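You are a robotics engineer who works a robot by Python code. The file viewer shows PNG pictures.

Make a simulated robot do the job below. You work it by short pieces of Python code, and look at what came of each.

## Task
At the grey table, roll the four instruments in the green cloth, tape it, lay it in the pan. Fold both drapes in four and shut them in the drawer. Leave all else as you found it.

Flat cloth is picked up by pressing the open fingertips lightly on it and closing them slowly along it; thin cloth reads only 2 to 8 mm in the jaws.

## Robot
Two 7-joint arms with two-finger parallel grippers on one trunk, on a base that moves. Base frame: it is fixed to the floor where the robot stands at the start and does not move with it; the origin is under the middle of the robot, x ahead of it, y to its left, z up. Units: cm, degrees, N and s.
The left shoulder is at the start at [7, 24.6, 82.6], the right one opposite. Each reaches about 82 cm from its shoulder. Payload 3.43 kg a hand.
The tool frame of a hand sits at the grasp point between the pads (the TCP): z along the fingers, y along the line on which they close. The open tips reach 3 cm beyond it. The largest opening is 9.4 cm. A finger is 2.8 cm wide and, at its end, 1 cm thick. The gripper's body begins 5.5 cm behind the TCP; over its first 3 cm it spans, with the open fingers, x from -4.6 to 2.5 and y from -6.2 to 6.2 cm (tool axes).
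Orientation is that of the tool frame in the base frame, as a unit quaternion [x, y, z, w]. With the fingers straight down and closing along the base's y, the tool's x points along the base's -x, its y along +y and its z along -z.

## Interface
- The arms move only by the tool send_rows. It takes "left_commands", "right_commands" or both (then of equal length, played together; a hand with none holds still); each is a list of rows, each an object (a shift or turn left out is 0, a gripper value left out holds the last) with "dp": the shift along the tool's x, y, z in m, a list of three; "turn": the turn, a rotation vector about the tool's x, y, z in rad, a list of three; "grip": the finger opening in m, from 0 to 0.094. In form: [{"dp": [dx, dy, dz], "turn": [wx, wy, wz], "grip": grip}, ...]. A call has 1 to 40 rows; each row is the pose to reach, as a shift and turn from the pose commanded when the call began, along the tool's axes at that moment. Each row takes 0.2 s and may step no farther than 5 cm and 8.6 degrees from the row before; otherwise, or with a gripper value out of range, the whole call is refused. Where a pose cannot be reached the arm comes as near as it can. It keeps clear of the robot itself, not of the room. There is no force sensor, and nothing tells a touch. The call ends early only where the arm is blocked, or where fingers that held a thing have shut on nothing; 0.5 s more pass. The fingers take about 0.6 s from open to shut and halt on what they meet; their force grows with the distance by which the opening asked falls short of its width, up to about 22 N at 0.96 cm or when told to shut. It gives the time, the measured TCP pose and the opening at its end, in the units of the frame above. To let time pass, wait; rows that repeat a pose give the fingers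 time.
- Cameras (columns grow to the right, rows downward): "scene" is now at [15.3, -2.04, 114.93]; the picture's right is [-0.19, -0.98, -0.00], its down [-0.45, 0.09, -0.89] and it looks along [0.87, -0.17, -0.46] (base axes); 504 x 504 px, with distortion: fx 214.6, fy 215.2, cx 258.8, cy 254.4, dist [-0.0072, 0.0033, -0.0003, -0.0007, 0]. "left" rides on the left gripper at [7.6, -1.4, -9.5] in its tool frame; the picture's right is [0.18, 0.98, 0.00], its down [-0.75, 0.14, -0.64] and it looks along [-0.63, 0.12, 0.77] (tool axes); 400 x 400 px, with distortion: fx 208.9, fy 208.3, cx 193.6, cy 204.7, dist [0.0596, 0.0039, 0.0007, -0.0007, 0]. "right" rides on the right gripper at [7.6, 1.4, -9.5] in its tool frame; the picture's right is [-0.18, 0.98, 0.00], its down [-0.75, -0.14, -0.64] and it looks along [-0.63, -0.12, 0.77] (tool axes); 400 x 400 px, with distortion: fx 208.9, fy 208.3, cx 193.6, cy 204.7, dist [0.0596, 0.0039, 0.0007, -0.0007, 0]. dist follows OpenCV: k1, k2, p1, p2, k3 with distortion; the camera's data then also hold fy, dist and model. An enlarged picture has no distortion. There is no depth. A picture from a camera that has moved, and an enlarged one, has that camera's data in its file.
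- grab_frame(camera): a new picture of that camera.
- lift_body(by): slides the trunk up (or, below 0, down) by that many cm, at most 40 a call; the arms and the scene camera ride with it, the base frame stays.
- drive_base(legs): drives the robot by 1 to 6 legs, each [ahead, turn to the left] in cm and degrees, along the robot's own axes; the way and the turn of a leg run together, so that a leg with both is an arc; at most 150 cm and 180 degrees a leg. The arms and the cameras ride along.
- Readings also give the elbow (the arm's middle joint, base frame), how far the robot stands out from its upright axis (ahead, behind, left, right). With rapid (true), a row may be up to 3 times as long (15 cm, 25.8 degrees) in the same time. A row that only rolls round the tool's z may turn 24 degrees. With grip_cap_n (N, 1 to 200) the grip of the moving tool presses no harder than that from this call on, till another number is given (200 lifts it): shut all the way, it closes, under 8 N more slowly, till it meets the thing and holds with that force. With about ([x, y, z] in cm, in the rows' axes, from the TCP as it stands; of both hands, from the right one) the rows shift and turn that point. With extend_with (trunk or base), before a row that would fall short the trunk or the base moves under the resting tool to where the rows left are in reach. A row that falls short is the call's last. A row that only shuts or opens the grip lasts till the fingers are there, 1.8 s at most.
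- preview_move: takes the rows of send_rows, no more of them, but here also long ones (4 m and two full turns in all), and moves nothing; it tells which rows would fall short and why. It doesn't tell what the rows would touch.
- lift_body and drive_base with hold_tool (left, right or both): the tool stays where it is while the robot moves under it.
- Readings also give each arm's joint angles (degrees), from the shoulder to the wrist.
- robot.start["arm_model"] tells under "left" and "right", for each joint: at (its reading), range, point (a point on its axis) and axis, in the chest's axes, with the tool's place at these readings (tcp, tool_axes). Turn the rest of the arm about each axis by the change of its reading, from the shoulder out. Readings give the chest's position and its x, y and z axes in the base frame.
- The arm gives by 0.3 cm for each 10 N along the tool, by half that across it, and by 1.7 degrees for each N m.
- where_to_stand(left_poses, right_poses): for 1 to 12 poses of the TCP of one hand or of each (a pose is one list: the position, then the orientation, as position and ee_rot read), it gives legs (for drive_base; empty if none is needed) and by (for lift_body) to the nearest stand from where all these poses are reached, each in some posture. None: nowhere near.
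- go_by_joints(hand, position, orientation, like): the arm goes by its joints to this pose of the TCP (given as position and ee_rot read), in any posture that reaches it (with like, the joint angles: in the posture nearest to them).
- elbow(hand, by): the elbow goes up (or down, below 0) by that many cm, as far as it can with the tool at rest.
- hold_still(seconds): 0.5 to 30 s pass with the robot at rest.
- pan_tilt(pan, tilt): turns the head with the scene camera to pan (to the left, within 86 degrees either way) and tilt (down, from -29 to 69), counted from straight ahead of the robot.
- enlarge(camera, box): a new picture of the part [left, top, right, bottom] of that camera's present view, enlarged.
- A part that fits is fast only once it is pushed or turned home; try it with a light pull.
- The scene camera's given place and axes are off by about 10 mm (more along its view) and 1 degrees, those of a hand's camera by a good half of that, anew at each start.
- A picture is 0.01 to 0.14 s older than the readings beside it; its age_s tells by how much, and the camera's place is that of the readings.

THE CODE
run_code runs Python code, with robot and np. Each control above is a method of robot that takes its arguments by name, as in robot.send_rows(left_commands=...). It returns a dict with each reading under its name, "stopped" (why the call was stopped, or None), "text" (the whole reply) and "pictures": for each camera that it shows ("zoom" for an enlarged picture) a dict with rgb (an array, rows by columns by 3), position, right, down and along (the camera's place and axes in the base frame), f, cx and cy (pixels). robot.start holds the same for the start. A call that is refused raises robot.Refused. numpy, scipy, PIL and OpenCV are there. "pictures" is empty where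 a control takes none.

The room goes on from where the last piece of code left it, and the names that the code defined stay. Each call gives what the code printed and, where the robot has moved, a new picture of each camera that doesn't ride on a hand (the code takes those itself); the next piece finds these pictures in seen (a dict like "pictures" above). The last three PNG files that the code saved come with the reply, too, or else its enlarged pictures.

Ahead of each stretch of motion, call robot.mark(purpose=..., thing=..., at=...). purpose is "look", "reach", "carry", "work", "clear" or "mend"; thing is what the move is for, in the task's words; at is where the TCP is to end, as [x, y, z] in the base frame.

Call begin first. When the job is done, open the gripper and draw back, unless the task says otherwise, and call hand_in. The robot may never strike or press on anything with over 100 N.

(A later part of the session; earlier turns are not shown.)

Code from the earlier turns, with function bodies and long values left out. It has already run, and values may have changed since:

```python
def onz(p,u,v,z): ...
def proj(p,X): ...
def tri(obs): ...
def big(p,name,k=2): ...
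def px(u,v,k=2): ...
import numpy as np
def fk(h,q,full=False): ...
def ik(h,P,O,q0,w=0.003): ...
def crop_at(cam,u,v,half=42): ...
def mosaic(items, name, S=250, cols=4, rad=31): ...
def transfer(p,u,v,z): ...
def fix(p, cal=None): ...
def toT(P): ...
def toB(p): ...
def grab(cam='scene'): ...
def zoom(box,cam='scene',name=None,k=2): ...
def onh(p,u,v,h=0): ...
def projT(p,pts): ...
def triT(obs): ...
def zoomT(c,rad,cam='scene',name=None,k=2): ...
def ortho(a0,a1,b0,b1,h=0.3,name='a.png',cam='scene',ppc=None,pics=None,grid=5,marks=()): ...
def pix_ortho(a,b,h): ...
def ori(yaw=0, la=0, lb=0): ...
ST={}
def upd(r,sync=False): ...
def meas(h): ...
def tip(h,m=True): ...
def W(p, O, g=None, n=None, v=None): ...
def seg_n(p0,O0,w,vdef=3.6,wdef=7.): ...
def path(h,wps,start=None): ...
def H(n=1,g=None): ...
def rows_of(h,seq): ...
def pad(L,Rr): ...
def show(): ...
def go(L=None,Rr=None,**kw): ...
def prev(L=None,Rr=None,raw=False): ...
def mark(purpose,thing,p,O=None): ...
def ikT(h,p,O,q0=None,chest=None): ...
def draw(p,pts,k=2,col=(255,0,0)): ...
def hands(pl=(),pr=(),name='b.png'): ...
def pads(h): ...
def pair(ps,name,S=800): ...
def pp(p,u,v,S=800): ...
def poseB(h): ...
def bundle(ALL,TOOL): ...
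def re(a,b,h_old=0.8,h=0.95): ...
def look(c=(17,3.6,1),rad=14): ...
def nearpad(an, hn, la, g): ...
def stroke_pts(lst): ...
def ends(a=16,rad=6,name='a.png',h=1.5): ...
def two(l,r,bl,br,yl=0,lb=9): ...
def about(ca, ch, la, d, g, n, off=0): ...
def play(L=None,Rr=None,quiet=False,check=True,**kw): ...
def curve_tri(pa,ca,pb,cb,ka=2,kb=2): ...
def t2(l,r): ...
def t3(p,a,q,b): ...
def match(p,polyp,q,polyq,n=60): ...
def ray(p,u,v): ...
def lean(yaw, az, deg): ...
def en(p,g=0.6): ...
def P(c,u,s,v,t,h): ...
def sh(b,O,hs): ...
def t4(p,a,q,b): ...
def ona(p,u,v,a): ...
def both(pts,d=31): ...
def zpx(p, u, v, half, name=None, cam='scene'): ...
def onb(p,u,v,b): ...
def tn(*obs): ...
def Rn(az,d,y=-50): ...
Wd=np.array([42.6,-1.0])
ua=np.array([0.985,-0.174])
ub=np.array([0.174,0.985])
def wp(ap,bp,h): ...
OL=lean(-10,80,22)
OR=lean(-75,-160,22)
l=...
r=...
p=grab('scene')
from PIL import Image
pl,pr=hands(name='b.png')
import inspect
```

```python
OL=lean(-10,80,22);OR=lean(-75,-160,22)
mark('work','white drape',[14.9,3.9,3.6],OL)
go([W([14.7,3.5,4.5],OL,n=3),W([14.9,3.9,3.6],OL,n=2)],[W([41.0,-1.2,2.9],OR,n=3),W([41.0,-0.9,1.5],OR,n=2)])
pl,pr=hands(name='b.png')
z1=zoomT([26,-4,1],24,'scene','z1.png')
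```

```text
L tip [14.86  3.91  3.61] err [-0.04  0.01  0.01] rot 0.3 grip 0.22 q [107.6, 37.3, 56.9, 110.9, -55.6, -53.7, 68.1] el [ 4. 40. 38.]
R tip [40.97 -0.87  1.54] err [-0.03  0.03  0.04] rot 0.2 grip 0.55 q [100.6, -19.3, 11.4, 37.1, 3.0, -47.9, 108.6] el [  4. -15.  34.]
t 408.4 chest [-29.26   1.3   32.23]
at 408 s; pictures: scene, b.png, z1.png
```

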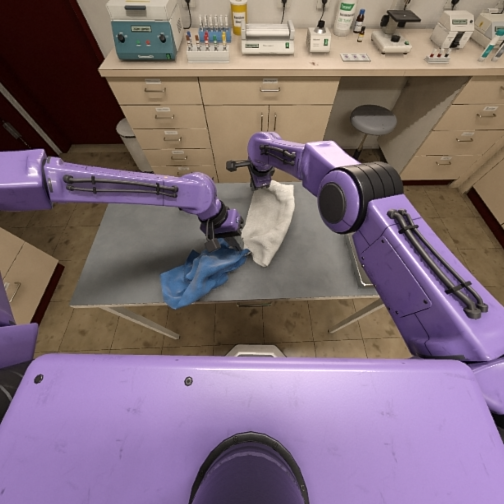

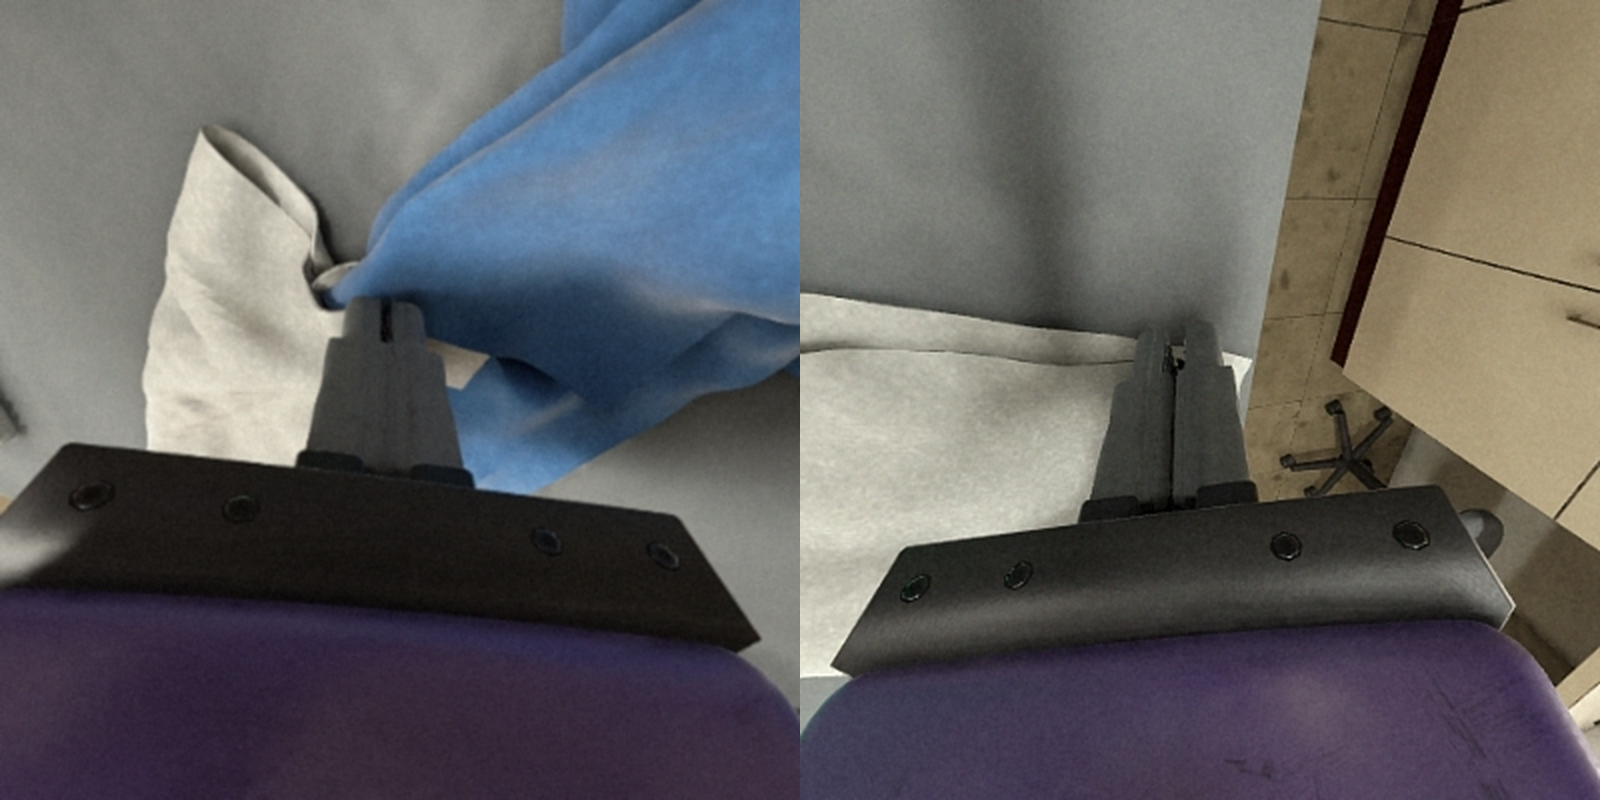

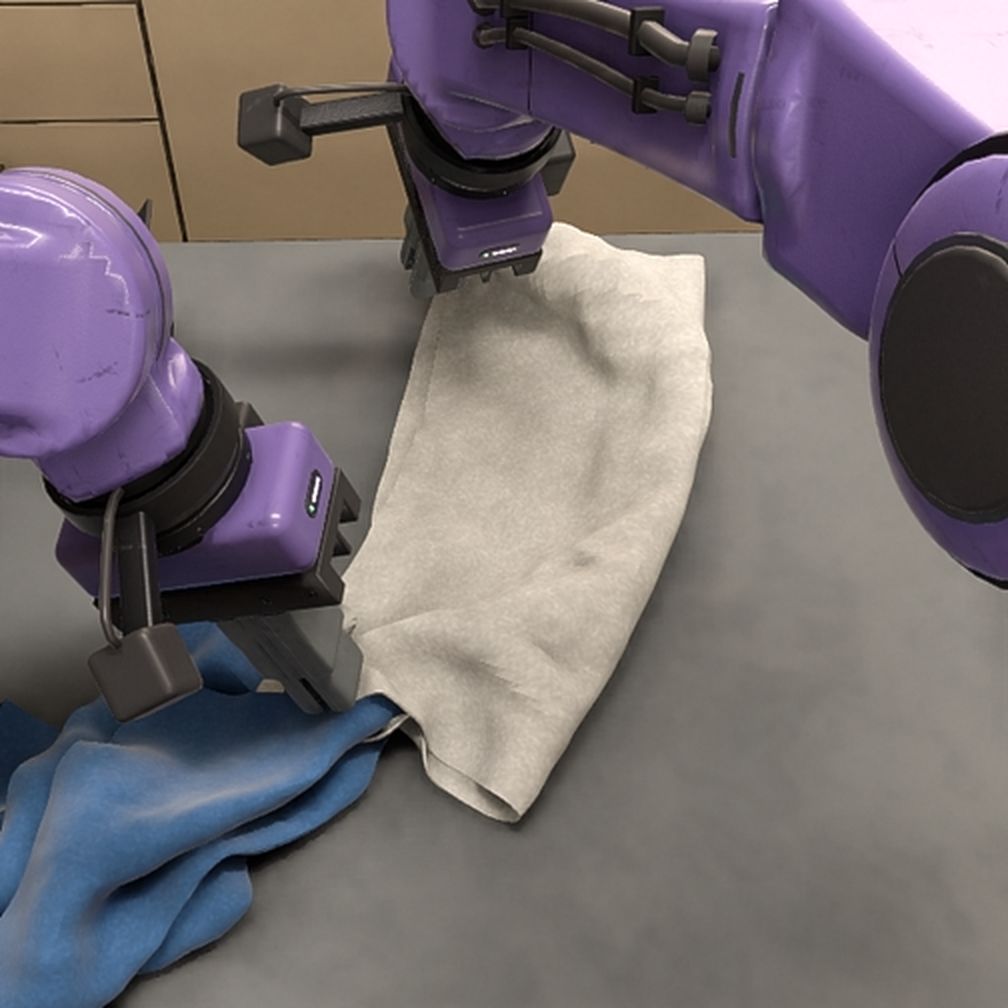

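```python
mark('clear','white drape',[17,9,13],OL)
go([W([15.0,4.7,3.7],OL,g=3.0,n=4),W([15.4,6.0,7.0],OL,n=2),W([17,12,15],lean(-25,80,18),n=4)],
   [W([41.6,-0.9,1.6],OR,g=3.0,n=4),W([41.0,-1.2,5.0],OR,n=2),W([37,-3,14],lean(-75,-160,18),n=4)])
pl,pr=hands(name='b.png')
ortho(-5,50,-25,35,0.5,'o.png');
```

```text
L tip [16.87 11.96 15.04] err [-0.13 -0.04  0.04] rot 0.2 grip 3.01 q [120.5, 50.9, 61.4, 112.6, -39.1, -78.1, 52.3] el [-2. 45. 41.]
R tip [36.94 -2.99 14.03] err [-0.06  0.01  0.03] rot 0.3 grip 2.95 q [125.3, -13.7, 19.0, 59.1, 5.7, -55.7, 111.5] el [  1. -17.  46.]
t 411.9 chest [-29.26   1.29  32.26]
o.png: a=50-y/18.18, b=35-x/18.18
at 412 s; pictures: scene, b.png, o.png
```

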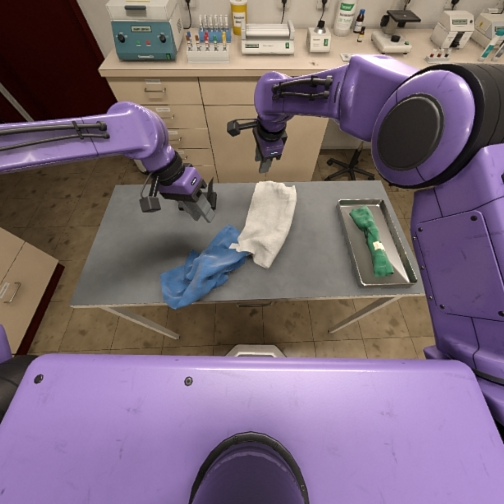

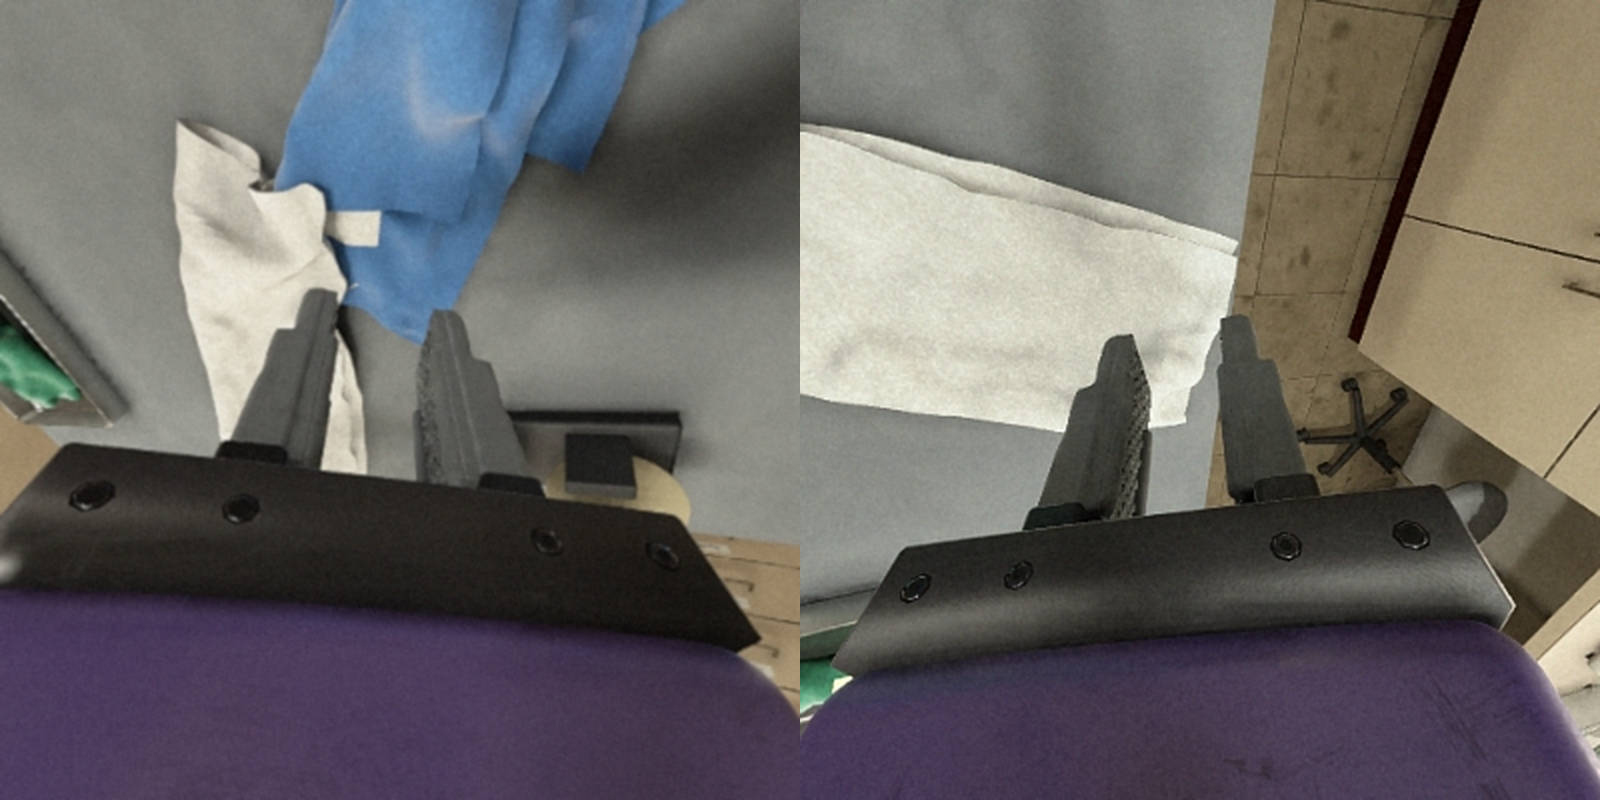

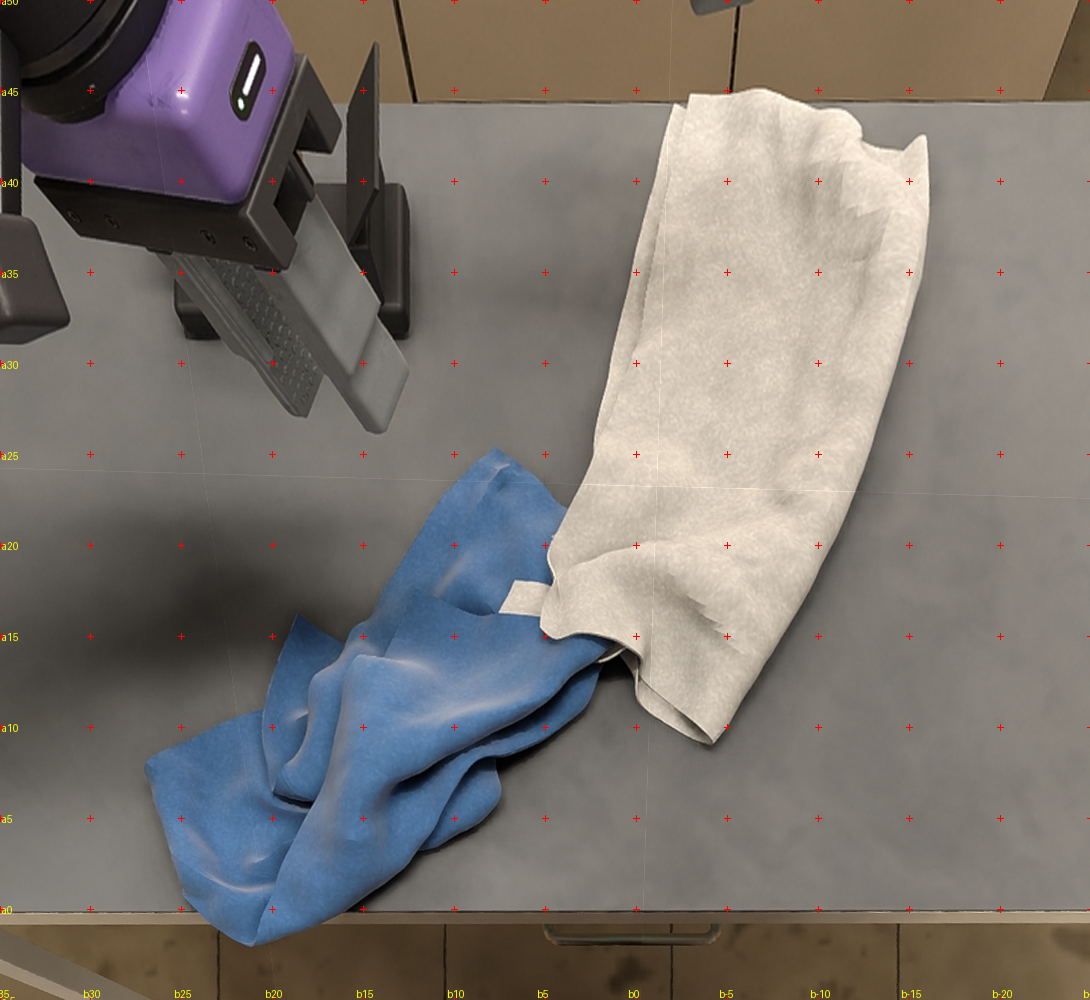

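```python
z1=zoomT([41,-9,1],10,'scene','z1.png')
z2=zoom([130,95,250,215],'right','z2.png')
z3=zoom([70,40,230,200],'left','z3.png')
print(z1['rgb'].shape,z2['rgb'].shape)
```

```text
(504, 504, 3) (400, 400, 3)
at 412 s; pictures: z1.png, z2.png, z3.png
```

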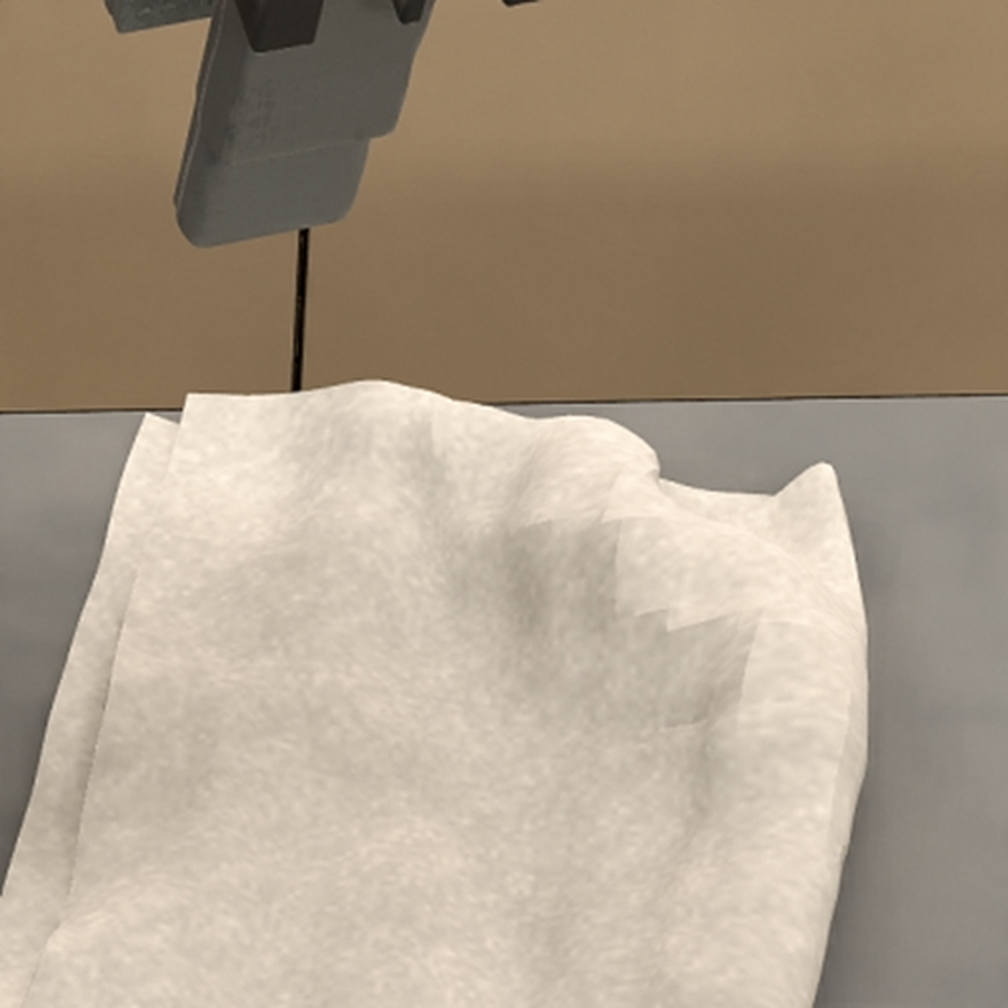

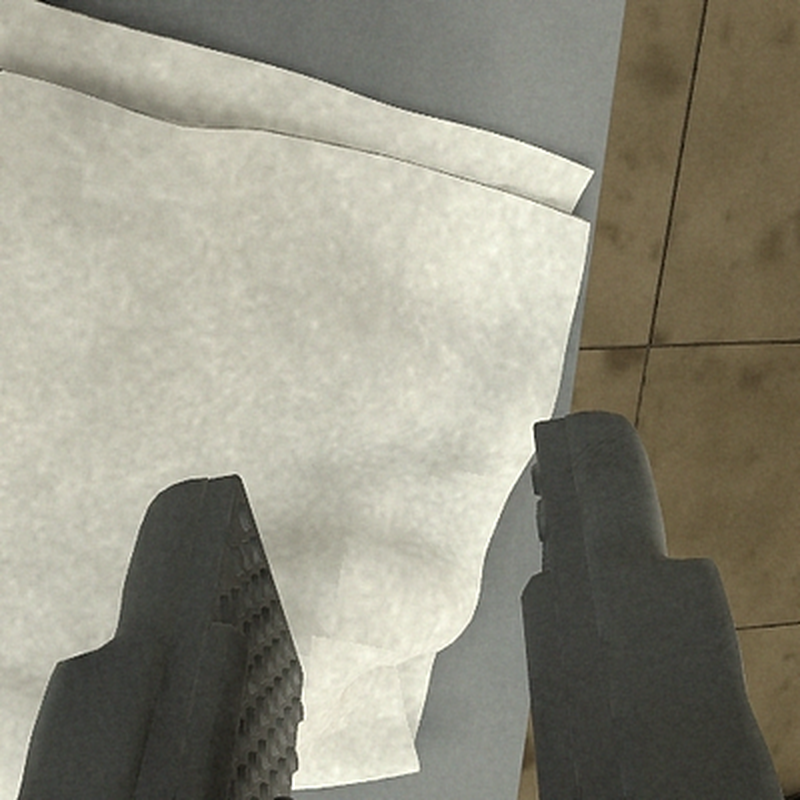

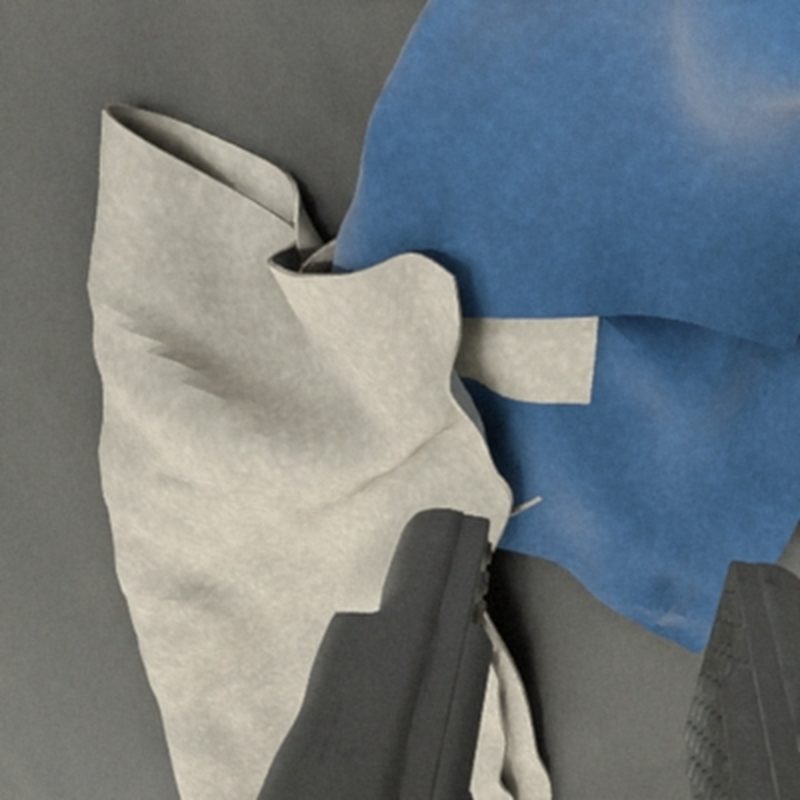

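```python
for nm,u1,u2 in [('low corner',(146,414),(594,171)),('top corner',(188,394),(590,224)),('fold end',(825,463),(418,771)),('notch',(660,478),(436,651))]:
    print(nm,t3(z1,u1,z2,u2))
for u in [(0,0),(300,70),(450,122),(185,125),(400,160),(552,420),(480,570)]:
    print(u,onh(z2,u[0]/2,u[1]/2,0.3).round(2))
print('edge',onh(z2,625/2,0,0).round(2),onh(z2,520/2,790/2,0).round(2))
import types
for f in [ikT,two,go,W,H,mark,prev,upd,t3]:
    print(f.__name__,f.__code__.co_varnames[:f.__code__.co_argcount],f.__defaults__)
```

```text
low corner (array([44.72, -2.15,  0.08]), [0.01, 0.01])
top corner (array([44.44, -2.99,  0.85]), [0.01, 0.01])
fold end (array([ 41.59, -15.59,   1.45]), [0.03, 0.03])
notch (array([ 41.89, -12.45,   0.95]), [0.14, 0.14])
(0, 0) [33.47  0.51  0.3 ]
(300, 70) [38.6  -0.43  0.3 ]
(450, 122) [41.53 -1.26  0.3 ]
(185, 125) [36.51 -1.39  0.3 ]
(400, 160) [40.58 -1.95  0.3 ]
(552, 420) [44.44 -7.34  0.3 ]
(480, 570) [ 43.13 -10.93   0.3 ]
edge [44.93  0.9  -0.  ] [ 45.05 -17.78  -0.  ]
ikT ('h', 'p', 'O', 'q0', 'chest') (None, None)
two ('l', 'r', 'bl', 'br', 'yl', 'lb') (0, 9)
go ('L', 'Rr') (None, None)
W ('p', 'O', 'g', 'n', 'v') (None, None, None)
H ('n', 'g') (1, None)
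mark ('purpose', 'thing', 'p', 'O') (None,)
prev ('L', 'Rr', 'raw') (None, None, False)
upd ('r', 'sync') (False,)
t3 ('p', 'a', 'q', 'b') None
at 412 s; pictures: none, as the robot has not moved
```

```python
u2=np.array([np.cos(np.radians(-13)),np.sin(np.radians(-13))]);v2=np.array([-u2[1],u2[0]])
E0=np.array([44.55,-2.9])
def ep(x,y,h): 
    q=E0+x*u2+y*v2;return np.array([q[0],q[1],h])
def lo(yaw,x,y,az=-13):
    c,s=np.cos(np.radians(az)),np.sin(np.radians(az));return ori(yaw,x*c-y*s,x*s+y*c)
OLp=lo(-103,2,5);ORp=lo(77,2,-5)
pL=ep(-1.1,-1.2,-0.1);pR=ep(-1.2,-11.8,-0.1)
print(pL,pR)
print(ikT('left',pL,OLp));print(ikT('right',pR,ORp))
print({k:v for k,v in ST.items() if k not in('text','pictures')})
```

```text
[43.21 -3.82 -0.1 ] [ 40.73 -14.13  -0.1 ]
(array([ 81.67, -13.9 ,  80.58,  10.98, -53.93, -87.67, -49.82]), np.float64(7.697641123967925), array([ 5.51, 14.3 , 27.81]))
(array([ 84.83,  -5.42,  44.69,  10.99, -15.09, -88.49, -41.79]), np.float64(2.7287993749179424), array([  4.96, -20.36,  27.59]))
{'stopped': None, 'clock': 411.9, 'left_position': [79.95, -1.88, 102.99], 'left_ee_rot': [0.308, 0.938, -0.157, -0.01], 'left_gripper_width': 3.01, 'left_joint angles': [120.5, 50.9, 61.4, 112.6, -39.1, -78.1, 52.3], 'left_elbow': [68.4, 33.8, 126.4], 'right_position': [95.21, -21.7, 101.98], 'right_ee_rot': [0.673, 0.723, 0.124, 0.096], 'right_gripper_width': 2.95, 'right_joint angles': [125.3, -13.7, 19.0, 59.1, 5.7, -55.7, 111.5], 'right_elbow': [58.2, -28.0, 131.2], 'trunk travel left (down, up)': [-75.4, 8.6], 'robot x, y, heading': [32.02, -3.53, -14.8], 'stands out': [69.0, 27.0, 53.0, 31.0], 'chest position': [32.26, -3.6, 117.36], 'chest axes': [[0.9658, -0.2593, -0.0001], [0.2593, 0.9658, -0.0001], [0.0001, 0.0001, 1.0]], 'head pan, tilt': [0.0, 61.9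], "left joints allow a turn about the tool's z of": [270.0, -200.0], "right joints allow a turn about the tool's z of": [50.0, -320.0], 'stopped in row 18 (left hand)': 'the held thing left the tool; the commanded pose is now the measured one', 'stopped in row 9 (left hand)': 'the held thing left the tool; the commanded pose is now the measured one', 'stopped in row 5 (left hand)': 'the held thing left the tool; the commanded pose is now the measured one', 'right hand out of reach, approached as far as the arm can': 'row 3 (row 3: the arm is stretched; short by 0.4 cm and 2.0 degrees)', 'stopped in row 13 (right hand)': 'the held thing left the tool; the commanded pose is now the measured one', 'stopped in row 5 (right hand)': 'the held thing left the tool; the commanded pose is now the measured one'}
at 412 s; pictures: none, as the robot has not moved
```

```python
p=grab('scene');print('cam',toT(p['position']).round(1))
for h in (45,38,32,20,0,-10,-30,-60):print(h,onh(p,255,356,h).round(1),onh(p,255,345,h).round(1))
print({k:v for k,v in robot.start.items() if k not in('text','pictures','arm_model')})
print(robot.start['arm_model']['left'])
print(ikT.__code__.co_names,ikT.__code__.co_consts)
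```

```text
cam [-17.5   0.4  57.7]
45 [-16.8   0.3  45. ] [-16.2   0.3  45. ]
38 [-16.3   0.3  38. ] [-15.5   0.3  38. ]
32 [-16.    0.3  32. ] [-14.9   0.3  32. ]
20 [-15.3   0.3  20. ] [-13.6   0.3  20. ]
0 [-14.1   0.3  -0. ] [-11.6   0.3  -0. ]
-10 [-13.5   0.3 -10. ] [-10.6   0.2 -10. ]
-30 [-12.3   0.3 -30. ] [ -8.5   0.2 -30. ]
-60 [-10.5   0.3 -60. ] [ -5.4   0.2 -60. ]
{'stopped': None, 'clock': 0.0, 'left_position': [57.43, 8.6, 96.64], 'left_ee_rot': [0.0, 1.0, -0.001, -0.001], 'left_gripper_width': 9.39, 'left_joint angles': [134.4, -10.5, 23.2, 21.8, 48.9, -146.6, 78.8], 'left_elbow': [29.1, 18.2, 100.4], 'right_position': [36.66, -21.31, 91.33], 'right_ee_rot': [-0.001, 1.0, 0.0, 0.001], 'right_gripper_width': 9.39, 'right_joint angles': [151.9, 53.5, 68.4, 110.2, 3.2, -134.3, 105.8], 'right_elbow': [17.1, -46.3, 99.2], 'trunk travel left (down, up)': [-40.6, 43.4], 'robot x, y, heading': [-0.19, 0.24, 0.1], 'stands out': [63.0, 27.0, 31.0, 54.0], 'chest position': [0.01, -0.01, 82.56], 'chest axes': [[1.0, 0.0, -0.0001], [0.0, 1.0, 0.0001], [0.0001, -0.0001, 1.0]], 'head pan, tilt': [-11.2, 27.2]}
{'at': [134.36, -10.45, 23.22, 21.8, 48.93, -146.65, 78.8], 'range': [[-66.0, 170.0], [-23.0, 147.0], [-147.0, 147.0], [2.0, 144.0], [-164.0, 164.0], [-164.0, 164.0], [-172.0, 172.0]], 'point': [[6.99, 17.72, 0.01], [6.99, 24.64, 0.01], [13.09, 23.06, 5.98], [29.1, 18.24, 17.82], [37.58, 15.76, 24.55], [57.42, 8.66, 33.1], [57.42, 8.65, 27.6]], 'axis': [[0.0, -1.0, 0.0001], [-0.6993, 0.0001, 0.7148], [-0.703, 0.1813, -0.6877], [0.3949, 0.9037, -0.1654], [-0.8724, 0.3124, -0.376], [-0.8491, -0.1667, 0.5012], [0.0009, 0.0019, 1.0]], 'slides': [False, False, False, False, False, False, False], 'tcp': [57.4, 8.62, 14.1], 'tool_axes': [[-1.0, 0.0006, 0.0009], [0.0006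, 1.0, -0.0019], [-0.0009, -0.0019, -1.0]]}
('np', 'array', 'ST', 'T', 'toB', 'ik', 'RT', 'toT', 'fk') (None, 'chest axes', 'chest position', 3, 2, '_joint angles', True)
at 412 s; pictures: none, as the robot has not moved
```

```python
mark('reach','white drape',pL,OLp)
r=robot.drive_base(legs=[[8.5,-7]]);print(r['stopped'],r['text'][:300]);upd(r,True);show()
print(ikT('left',pL,OLp));print(ikT('right',pR,ORp))
z1=zoomT([41,-9,1],10,'scene','z1.png')
pl,pr=hands(name='b.png')
```

```text
None clock: 413.7
left_position: [87.53, -10.16, 103.09]
left_ee_rot: [0.365, 0.918, -0.156, -0.017]
left_gripper_width: 3.01
left_joint angles: [120.5, 51.0, 61.4, 112.6, -39.2, -78.1, 52.2]
left_elbow: [80.6, 26.5, 126.4]
right_position: [100.34, -31.72, 102.17]
right_ee_rot: [0.715, 0.681, 0.117, 0.10
L tip [25.91  5.47 15.14] err [0. 0. 0.] rot 0.0 grip 3.01 q [120.5, 51.0, 61.4, 112.6, -39.2, -78.1, 52.2] el [12. 41. 41.]
R tip [ 44.08 -11.84  14.22] err [0. 0. 0.] rot 0.0 grip 2.95 q [125.2, -13.7, 19.0, 58.9, 5.7, -55.8, 111.5] el [  7. -22.  46.]
t 413.7 chest [-21.21   0.42  32.27]
(array([ 86.48,   3.72,  70.07,  37.14, -44.06, -88.9 , -36.04]), np.float64(0.011901535375232841), array([18.31, 17.56, 29.58]))
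(array([ 95.28,  -6.61,  38.26,  35.98, -13.27, -78.35, -37.52]), np.float64(0.005814660452214121), array([ 10.51, -24.92,  32.69]))
at 414 s; pictures: scene, z1.png, b.png
```

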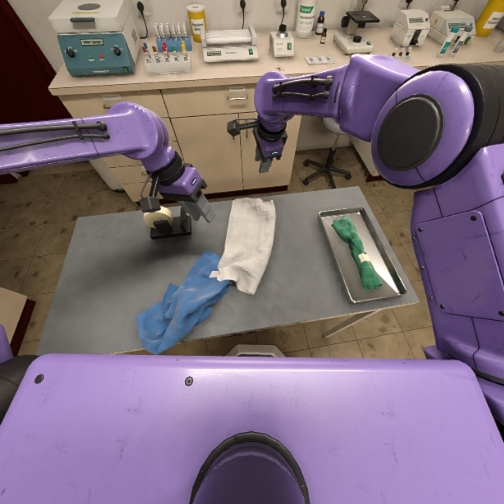

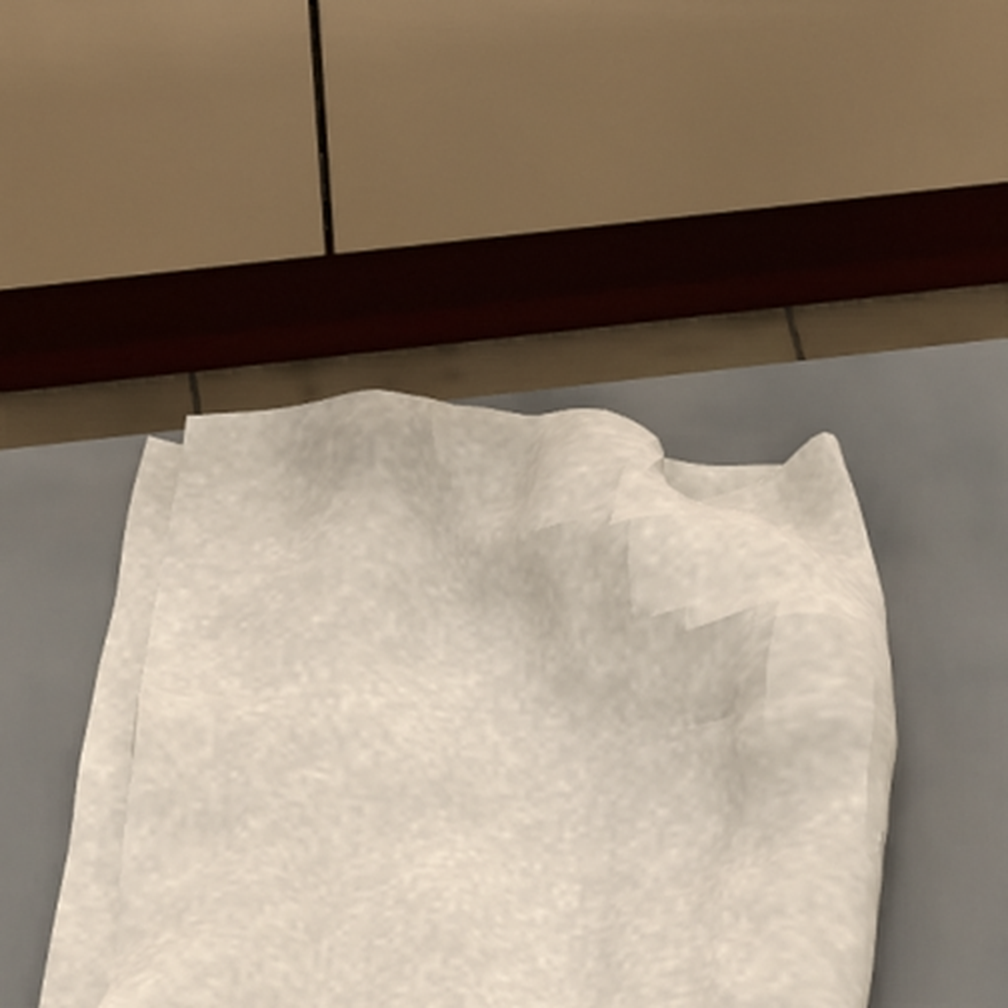

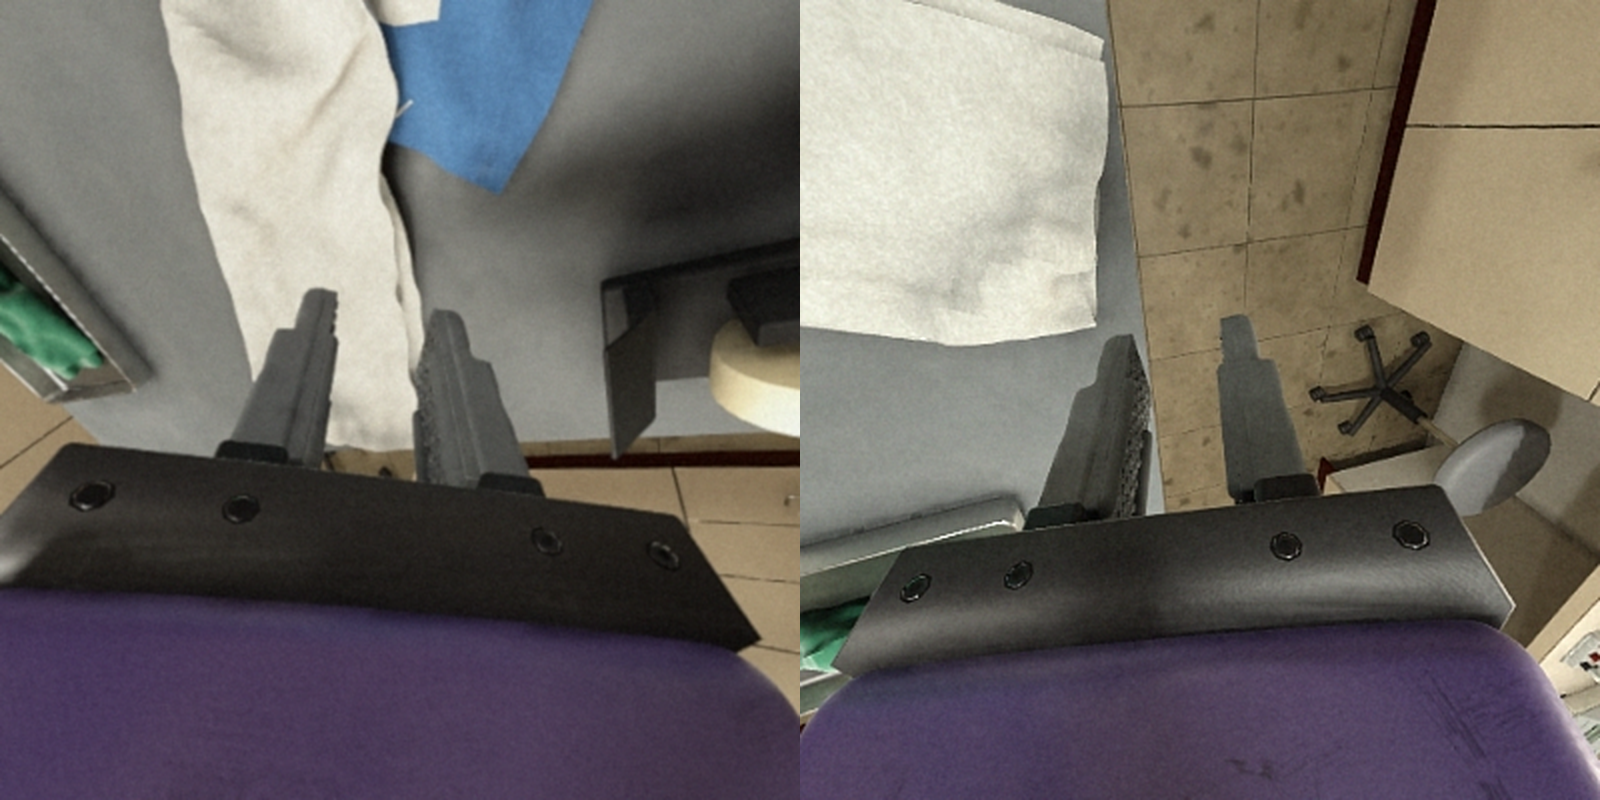

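```python
for nm,u1,u2_ in [('low corner',(148,436),(1103-800,41)),('top corner',(187,415),(1103-800,62)),('fold end',(830,433),(1096-800,326)),('notch',(664,458),(1095-800,272))]:
    print(nm,t3(z1,u1,pr,u2_))
print('edge',onh(pr,308/2,30/2,0).round(2),onh(pr,352/2,380/2,0).round(2))
Lw=[W(ep(-4,3,11),lo(-75,-3,8),g=3.0,n=6),W(pL+[0,0,4.5],OLp,n=4)]
Rw=[W(ep(-1.5,-14,11),lo(5,-6,-6),g=3.0,n=6),W(pR+[0,0,4.5],ORp,n=6)]
Lw[1]=W(pL+[0,0,4.5],OLp,n=6)
print(prev(Lw,Rw))
```

```text
low corner (array([44.63, -2.19,  0.13]), [0.0, 0.0])
top corner (array([44.38, -2.99,  0.88]), [0.04, 0.04])
fold end (array([ 41.66, -15.76,   1.27]), [0.02, 0.02])
notch (array([ 42.26, -12.54,   0.44]), [0.07, 0.07])
edge [44.98 -1.82 -0.  ] [ 45.21 -21.51  -0.  ]
12 rows: every row is in reach
{'stopped': None, 'text': 'every row is in reach', 'every row is in reach': '', 'pictures': {}}
at 414 s; pictures: scene
```

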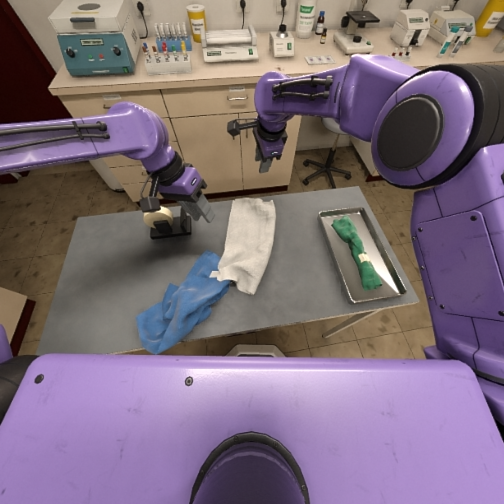

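```python
OLp=lo(-98,1,4.5,-8);ORp=lo(77,2,-4.5)
pL=np.array([43.25,-3.95,-0.1]);pR=np.array([40.95,-14.1,-0.1])
Lw=[W(ep(-4,3,11),lo(-70,-3,8),g=3.0,n=10),W(pL+[0,0,4],OLp,n=10)]
Rw=[W(ep(-1.5,-14,11),lo(0,-6,-6),g=3.0,n=10),W(pR+[0,0,4],ORp,n=10)]
go(Lw,Rw)
pl,pr=hands(name='b.png')
zl=zoom([130,90,270,230],'left');zr=zoom([120,90,260,230],'right');pair([zl,zr],'z.png')
print(np.round(pads('left'),2),np.round(pads('right'),2))
```

```text
L tip [43.46 -4.02  3.68] err [ 0.21 -0.07 -0.22] rot 0.3 grip 3.01 q [90.7, 6.9, 72.1, 43.8, -44.8, -91.4, -26.4] el [19. 19. 32.]
R tip [ 41.17 -14.17   3.72] err [ 0.22 -0.07 -0.18] rot 0.4 grip 2.95 q [97.4, -3.8, 48.1, 37.5, -20.4, -85.2, -31.8] el [ 11. -26.  34.]
t 418.4 chest [-20.91   0.34  32.27]
[[41.78 -5.2   3.82]
 [44.76 -5.61  3.76]
 [42.16 -2.43  3.6 ]
 [45.14 -2.85  3.54]] [[ 42.92 -13.14   3.77]
 [ 40.05 -12.48   3.89]
 [ 42.28 -15.86   3.55]
 [ 39.41 -15.2    3.68]]
at 418 s; pictures: scene, b.png, z.png
```

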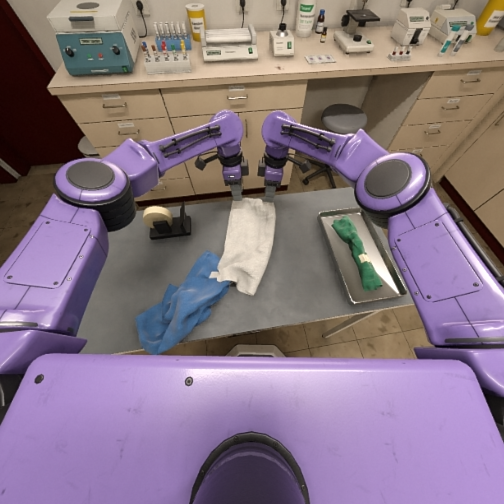

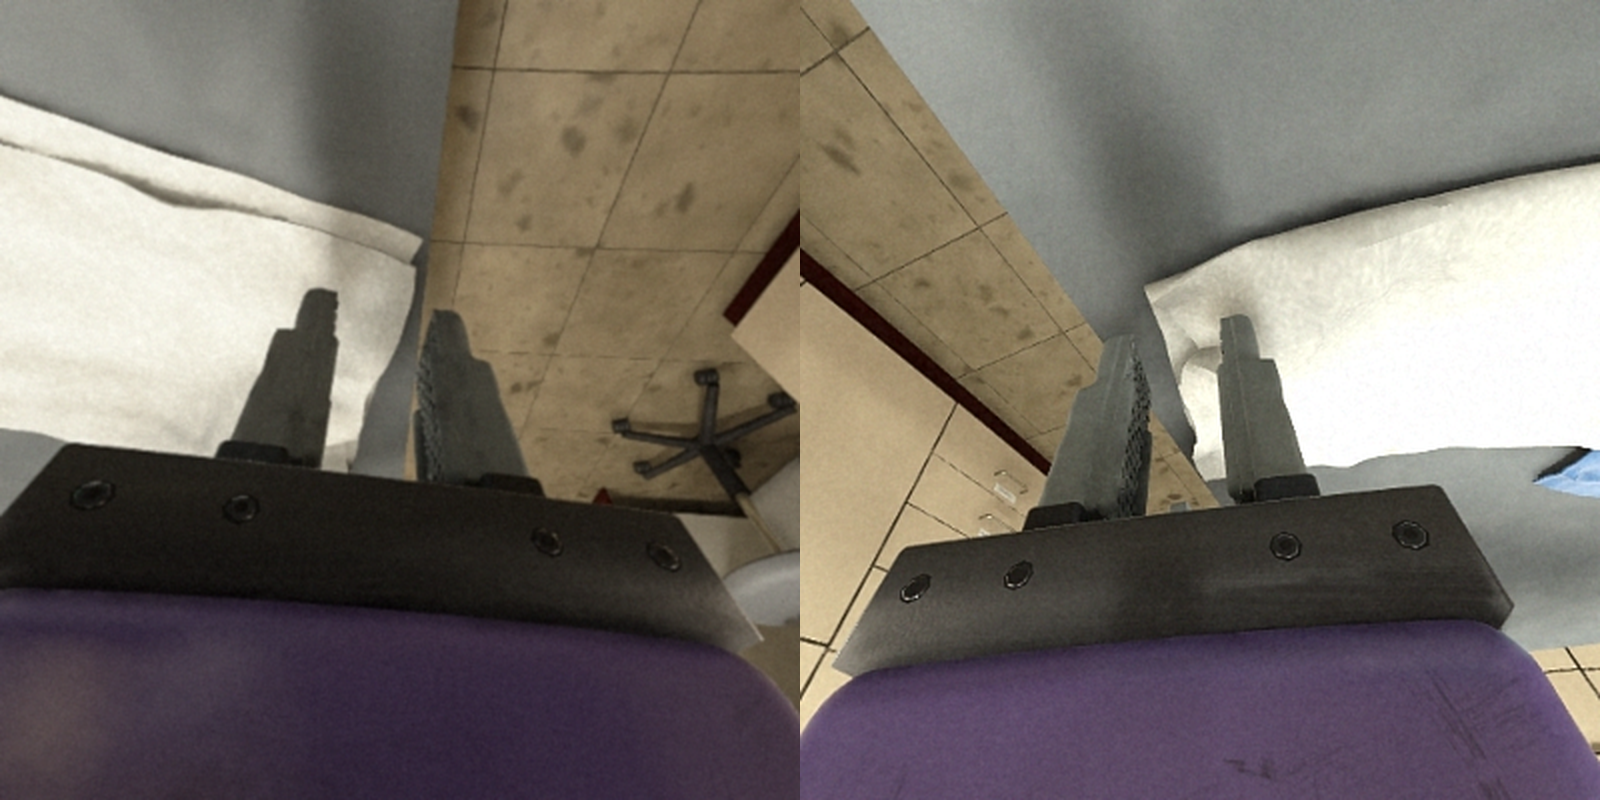

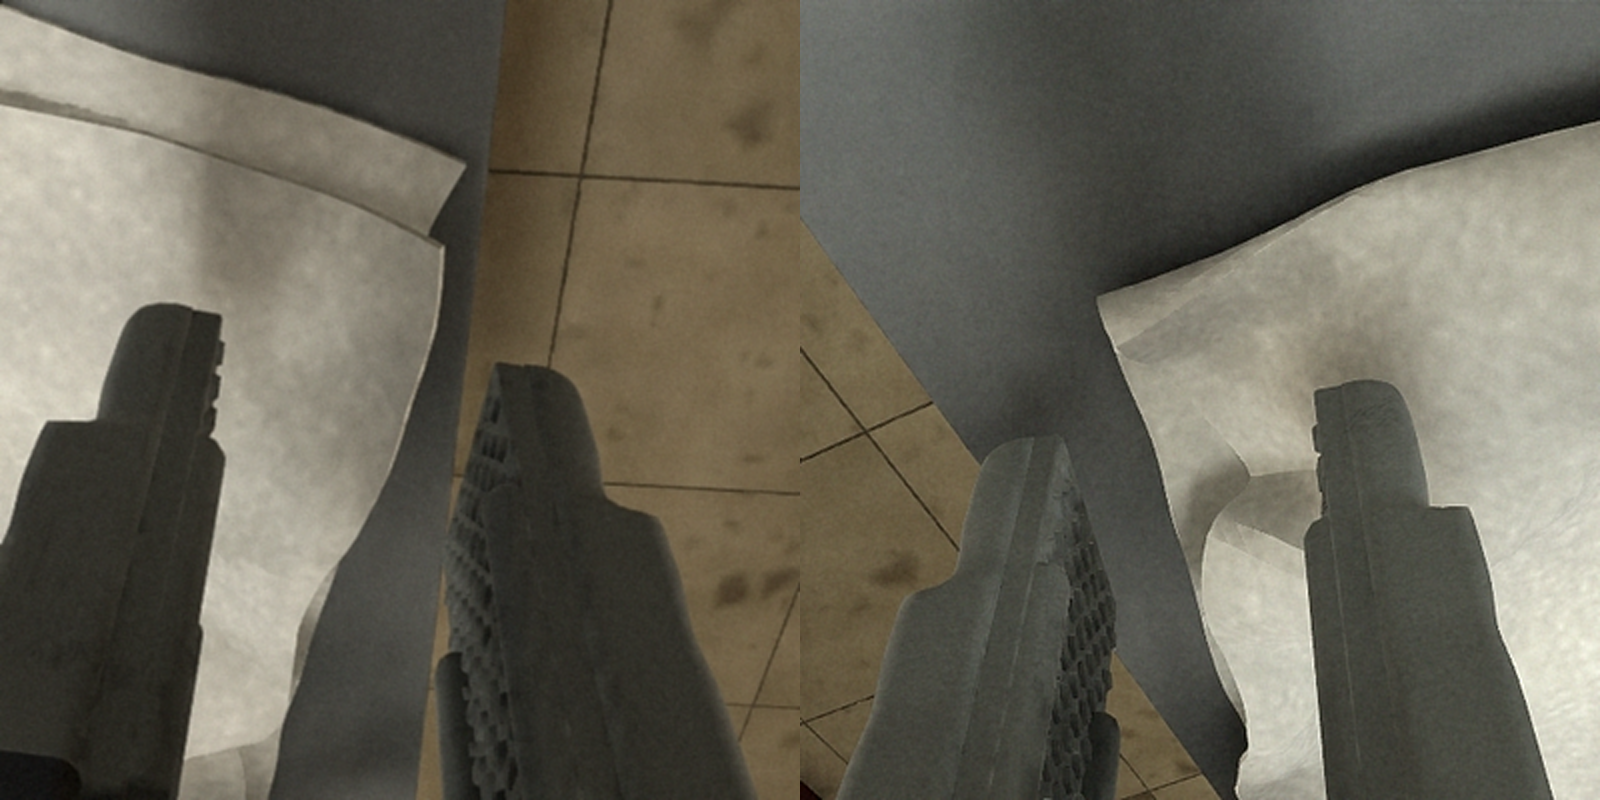

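```python
for u,h in [((466,163),0.1),((430,237),0.1),((444,247),0.85),((435,330),1.0),((395,460),1.3),((490,160),0),((450,500),0)]: print('L',u,onh(zl,*pp(zl,*u),h).round(2))
for u,h in [((1098,297),1.3),((1118,350),0.5),((1150,440),0.3),((1185,550),0.3),((1210,640),0.3),((1250,478),1),((1400,170),1.0)]: print('R',u,onh(zr,*pp(zr,u[0]-800,u[1]),h).round(2))
```

```text
L (466, 163) [44.7  -2.14  0.1 ]
L (430, 237) [44.31 -3.19  0.1 ]
L (444, 247) [44.48 -2.96  0.85]
L (435, 330) [44.46 -4.1   1.  ]
L (395, 460) [44.04 -6.09  1.3 ]
L (490, 160) [45.02 -2.12 -0.  ]
L (450, 500) [45.03 -7.72 -0.  ]
R (1098, 297) [ 41.72 -16.28   1.3 ]
R (1118, 350) [ 42.06 -15.05   0.5 ]
R (1150, 440) [ 42.38 -13.33   0.3 ]
R (1185, 550) [ 42.83 -11.07   0.3 ]
R (1210, 640) [43.32 -8.96  0.3 ]
R (1250, 478) [ 41.1  -12.45   1.  ]
R (1400, 170) [ 37.5  -16.03   1.  ]
at 418 s; pictures: none, as the robot has not moved
```

```python
pL=np.array([43.0,-3.95,0.0]);pR=np.array([40.95,-14.1,-0.02])
uL=np.array([np.cos(np.radians(-8)),np.sin(np.radians(-8)),0]);uR=np.array([*u2,0])
mark('reach','white drape',pL,OLp)
try:
    go([W(pL+[0,0,1],OLp,n=2),W(pL,OLp,n=2),W(pL-0.6*uL,OLp,g=0,n=8),H(2)],[W(pR+[0,0,1],ORp,n=2),W(pR,ORp,n=2),W(pR-0.6*uR,ORp,g=0,n=8),H(2)])
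except Exception as e: print('EXC',e)
zl=zoom([130,90,270,230],'left');zr=zoom([120,90,260,230],'right');pair([zl,zr],'z.png')
```

```text
L tip [42.6  -4.01  0.27] err [ 0.19 -0.14  0.27] rot 0.3 grip 0.2 q [87.5, 7.2, 71.7, 45.1, -48.7, -87.3, -26.8] el [19. 19. 30.]
R tip [ 40.61 -14.03   0.23] err [ 0.24 -0.06  0.25] rot 0.4 grip 0.66 q [94.4, -4.0, 46.3, 37.9, -22.0, -80.0, -33.8] el [ 11. -26.  32.]
t 424.1 chest [-21.06   0.34  32.31]
at 424 s; pictures: scene, z.png
```

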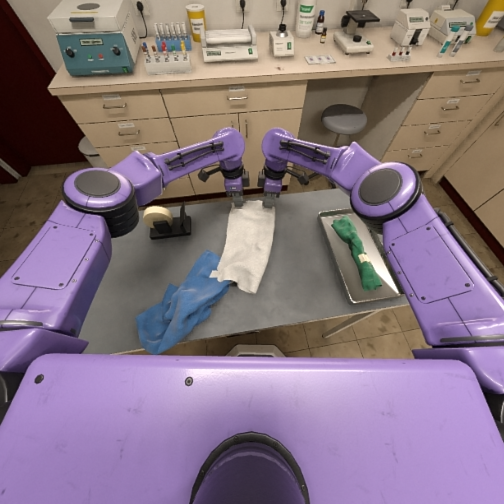

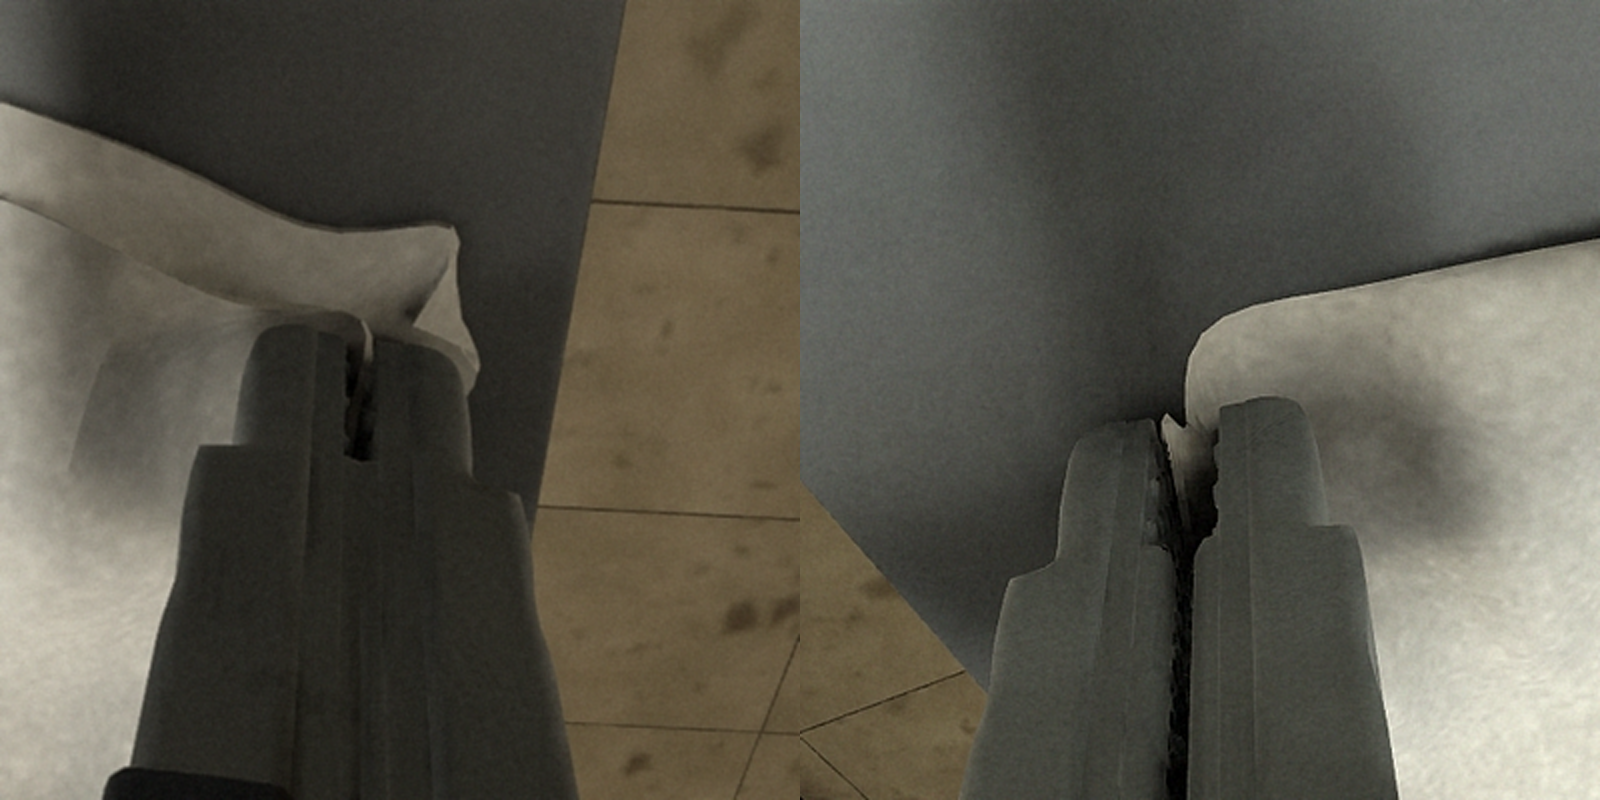

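```python
z=zoom([160,120,230,190],'left');Image.fromarray(en(z)['rgb'] if isinstance(en(z),dict) else en(z)).resize((900,900),Image.LANCZOS).save('z2.png')
z1=zoomT([42,-7,1],8,'scene','z1.png')
```

```text
at 424 s; pictures: z2.png, z1.png
```

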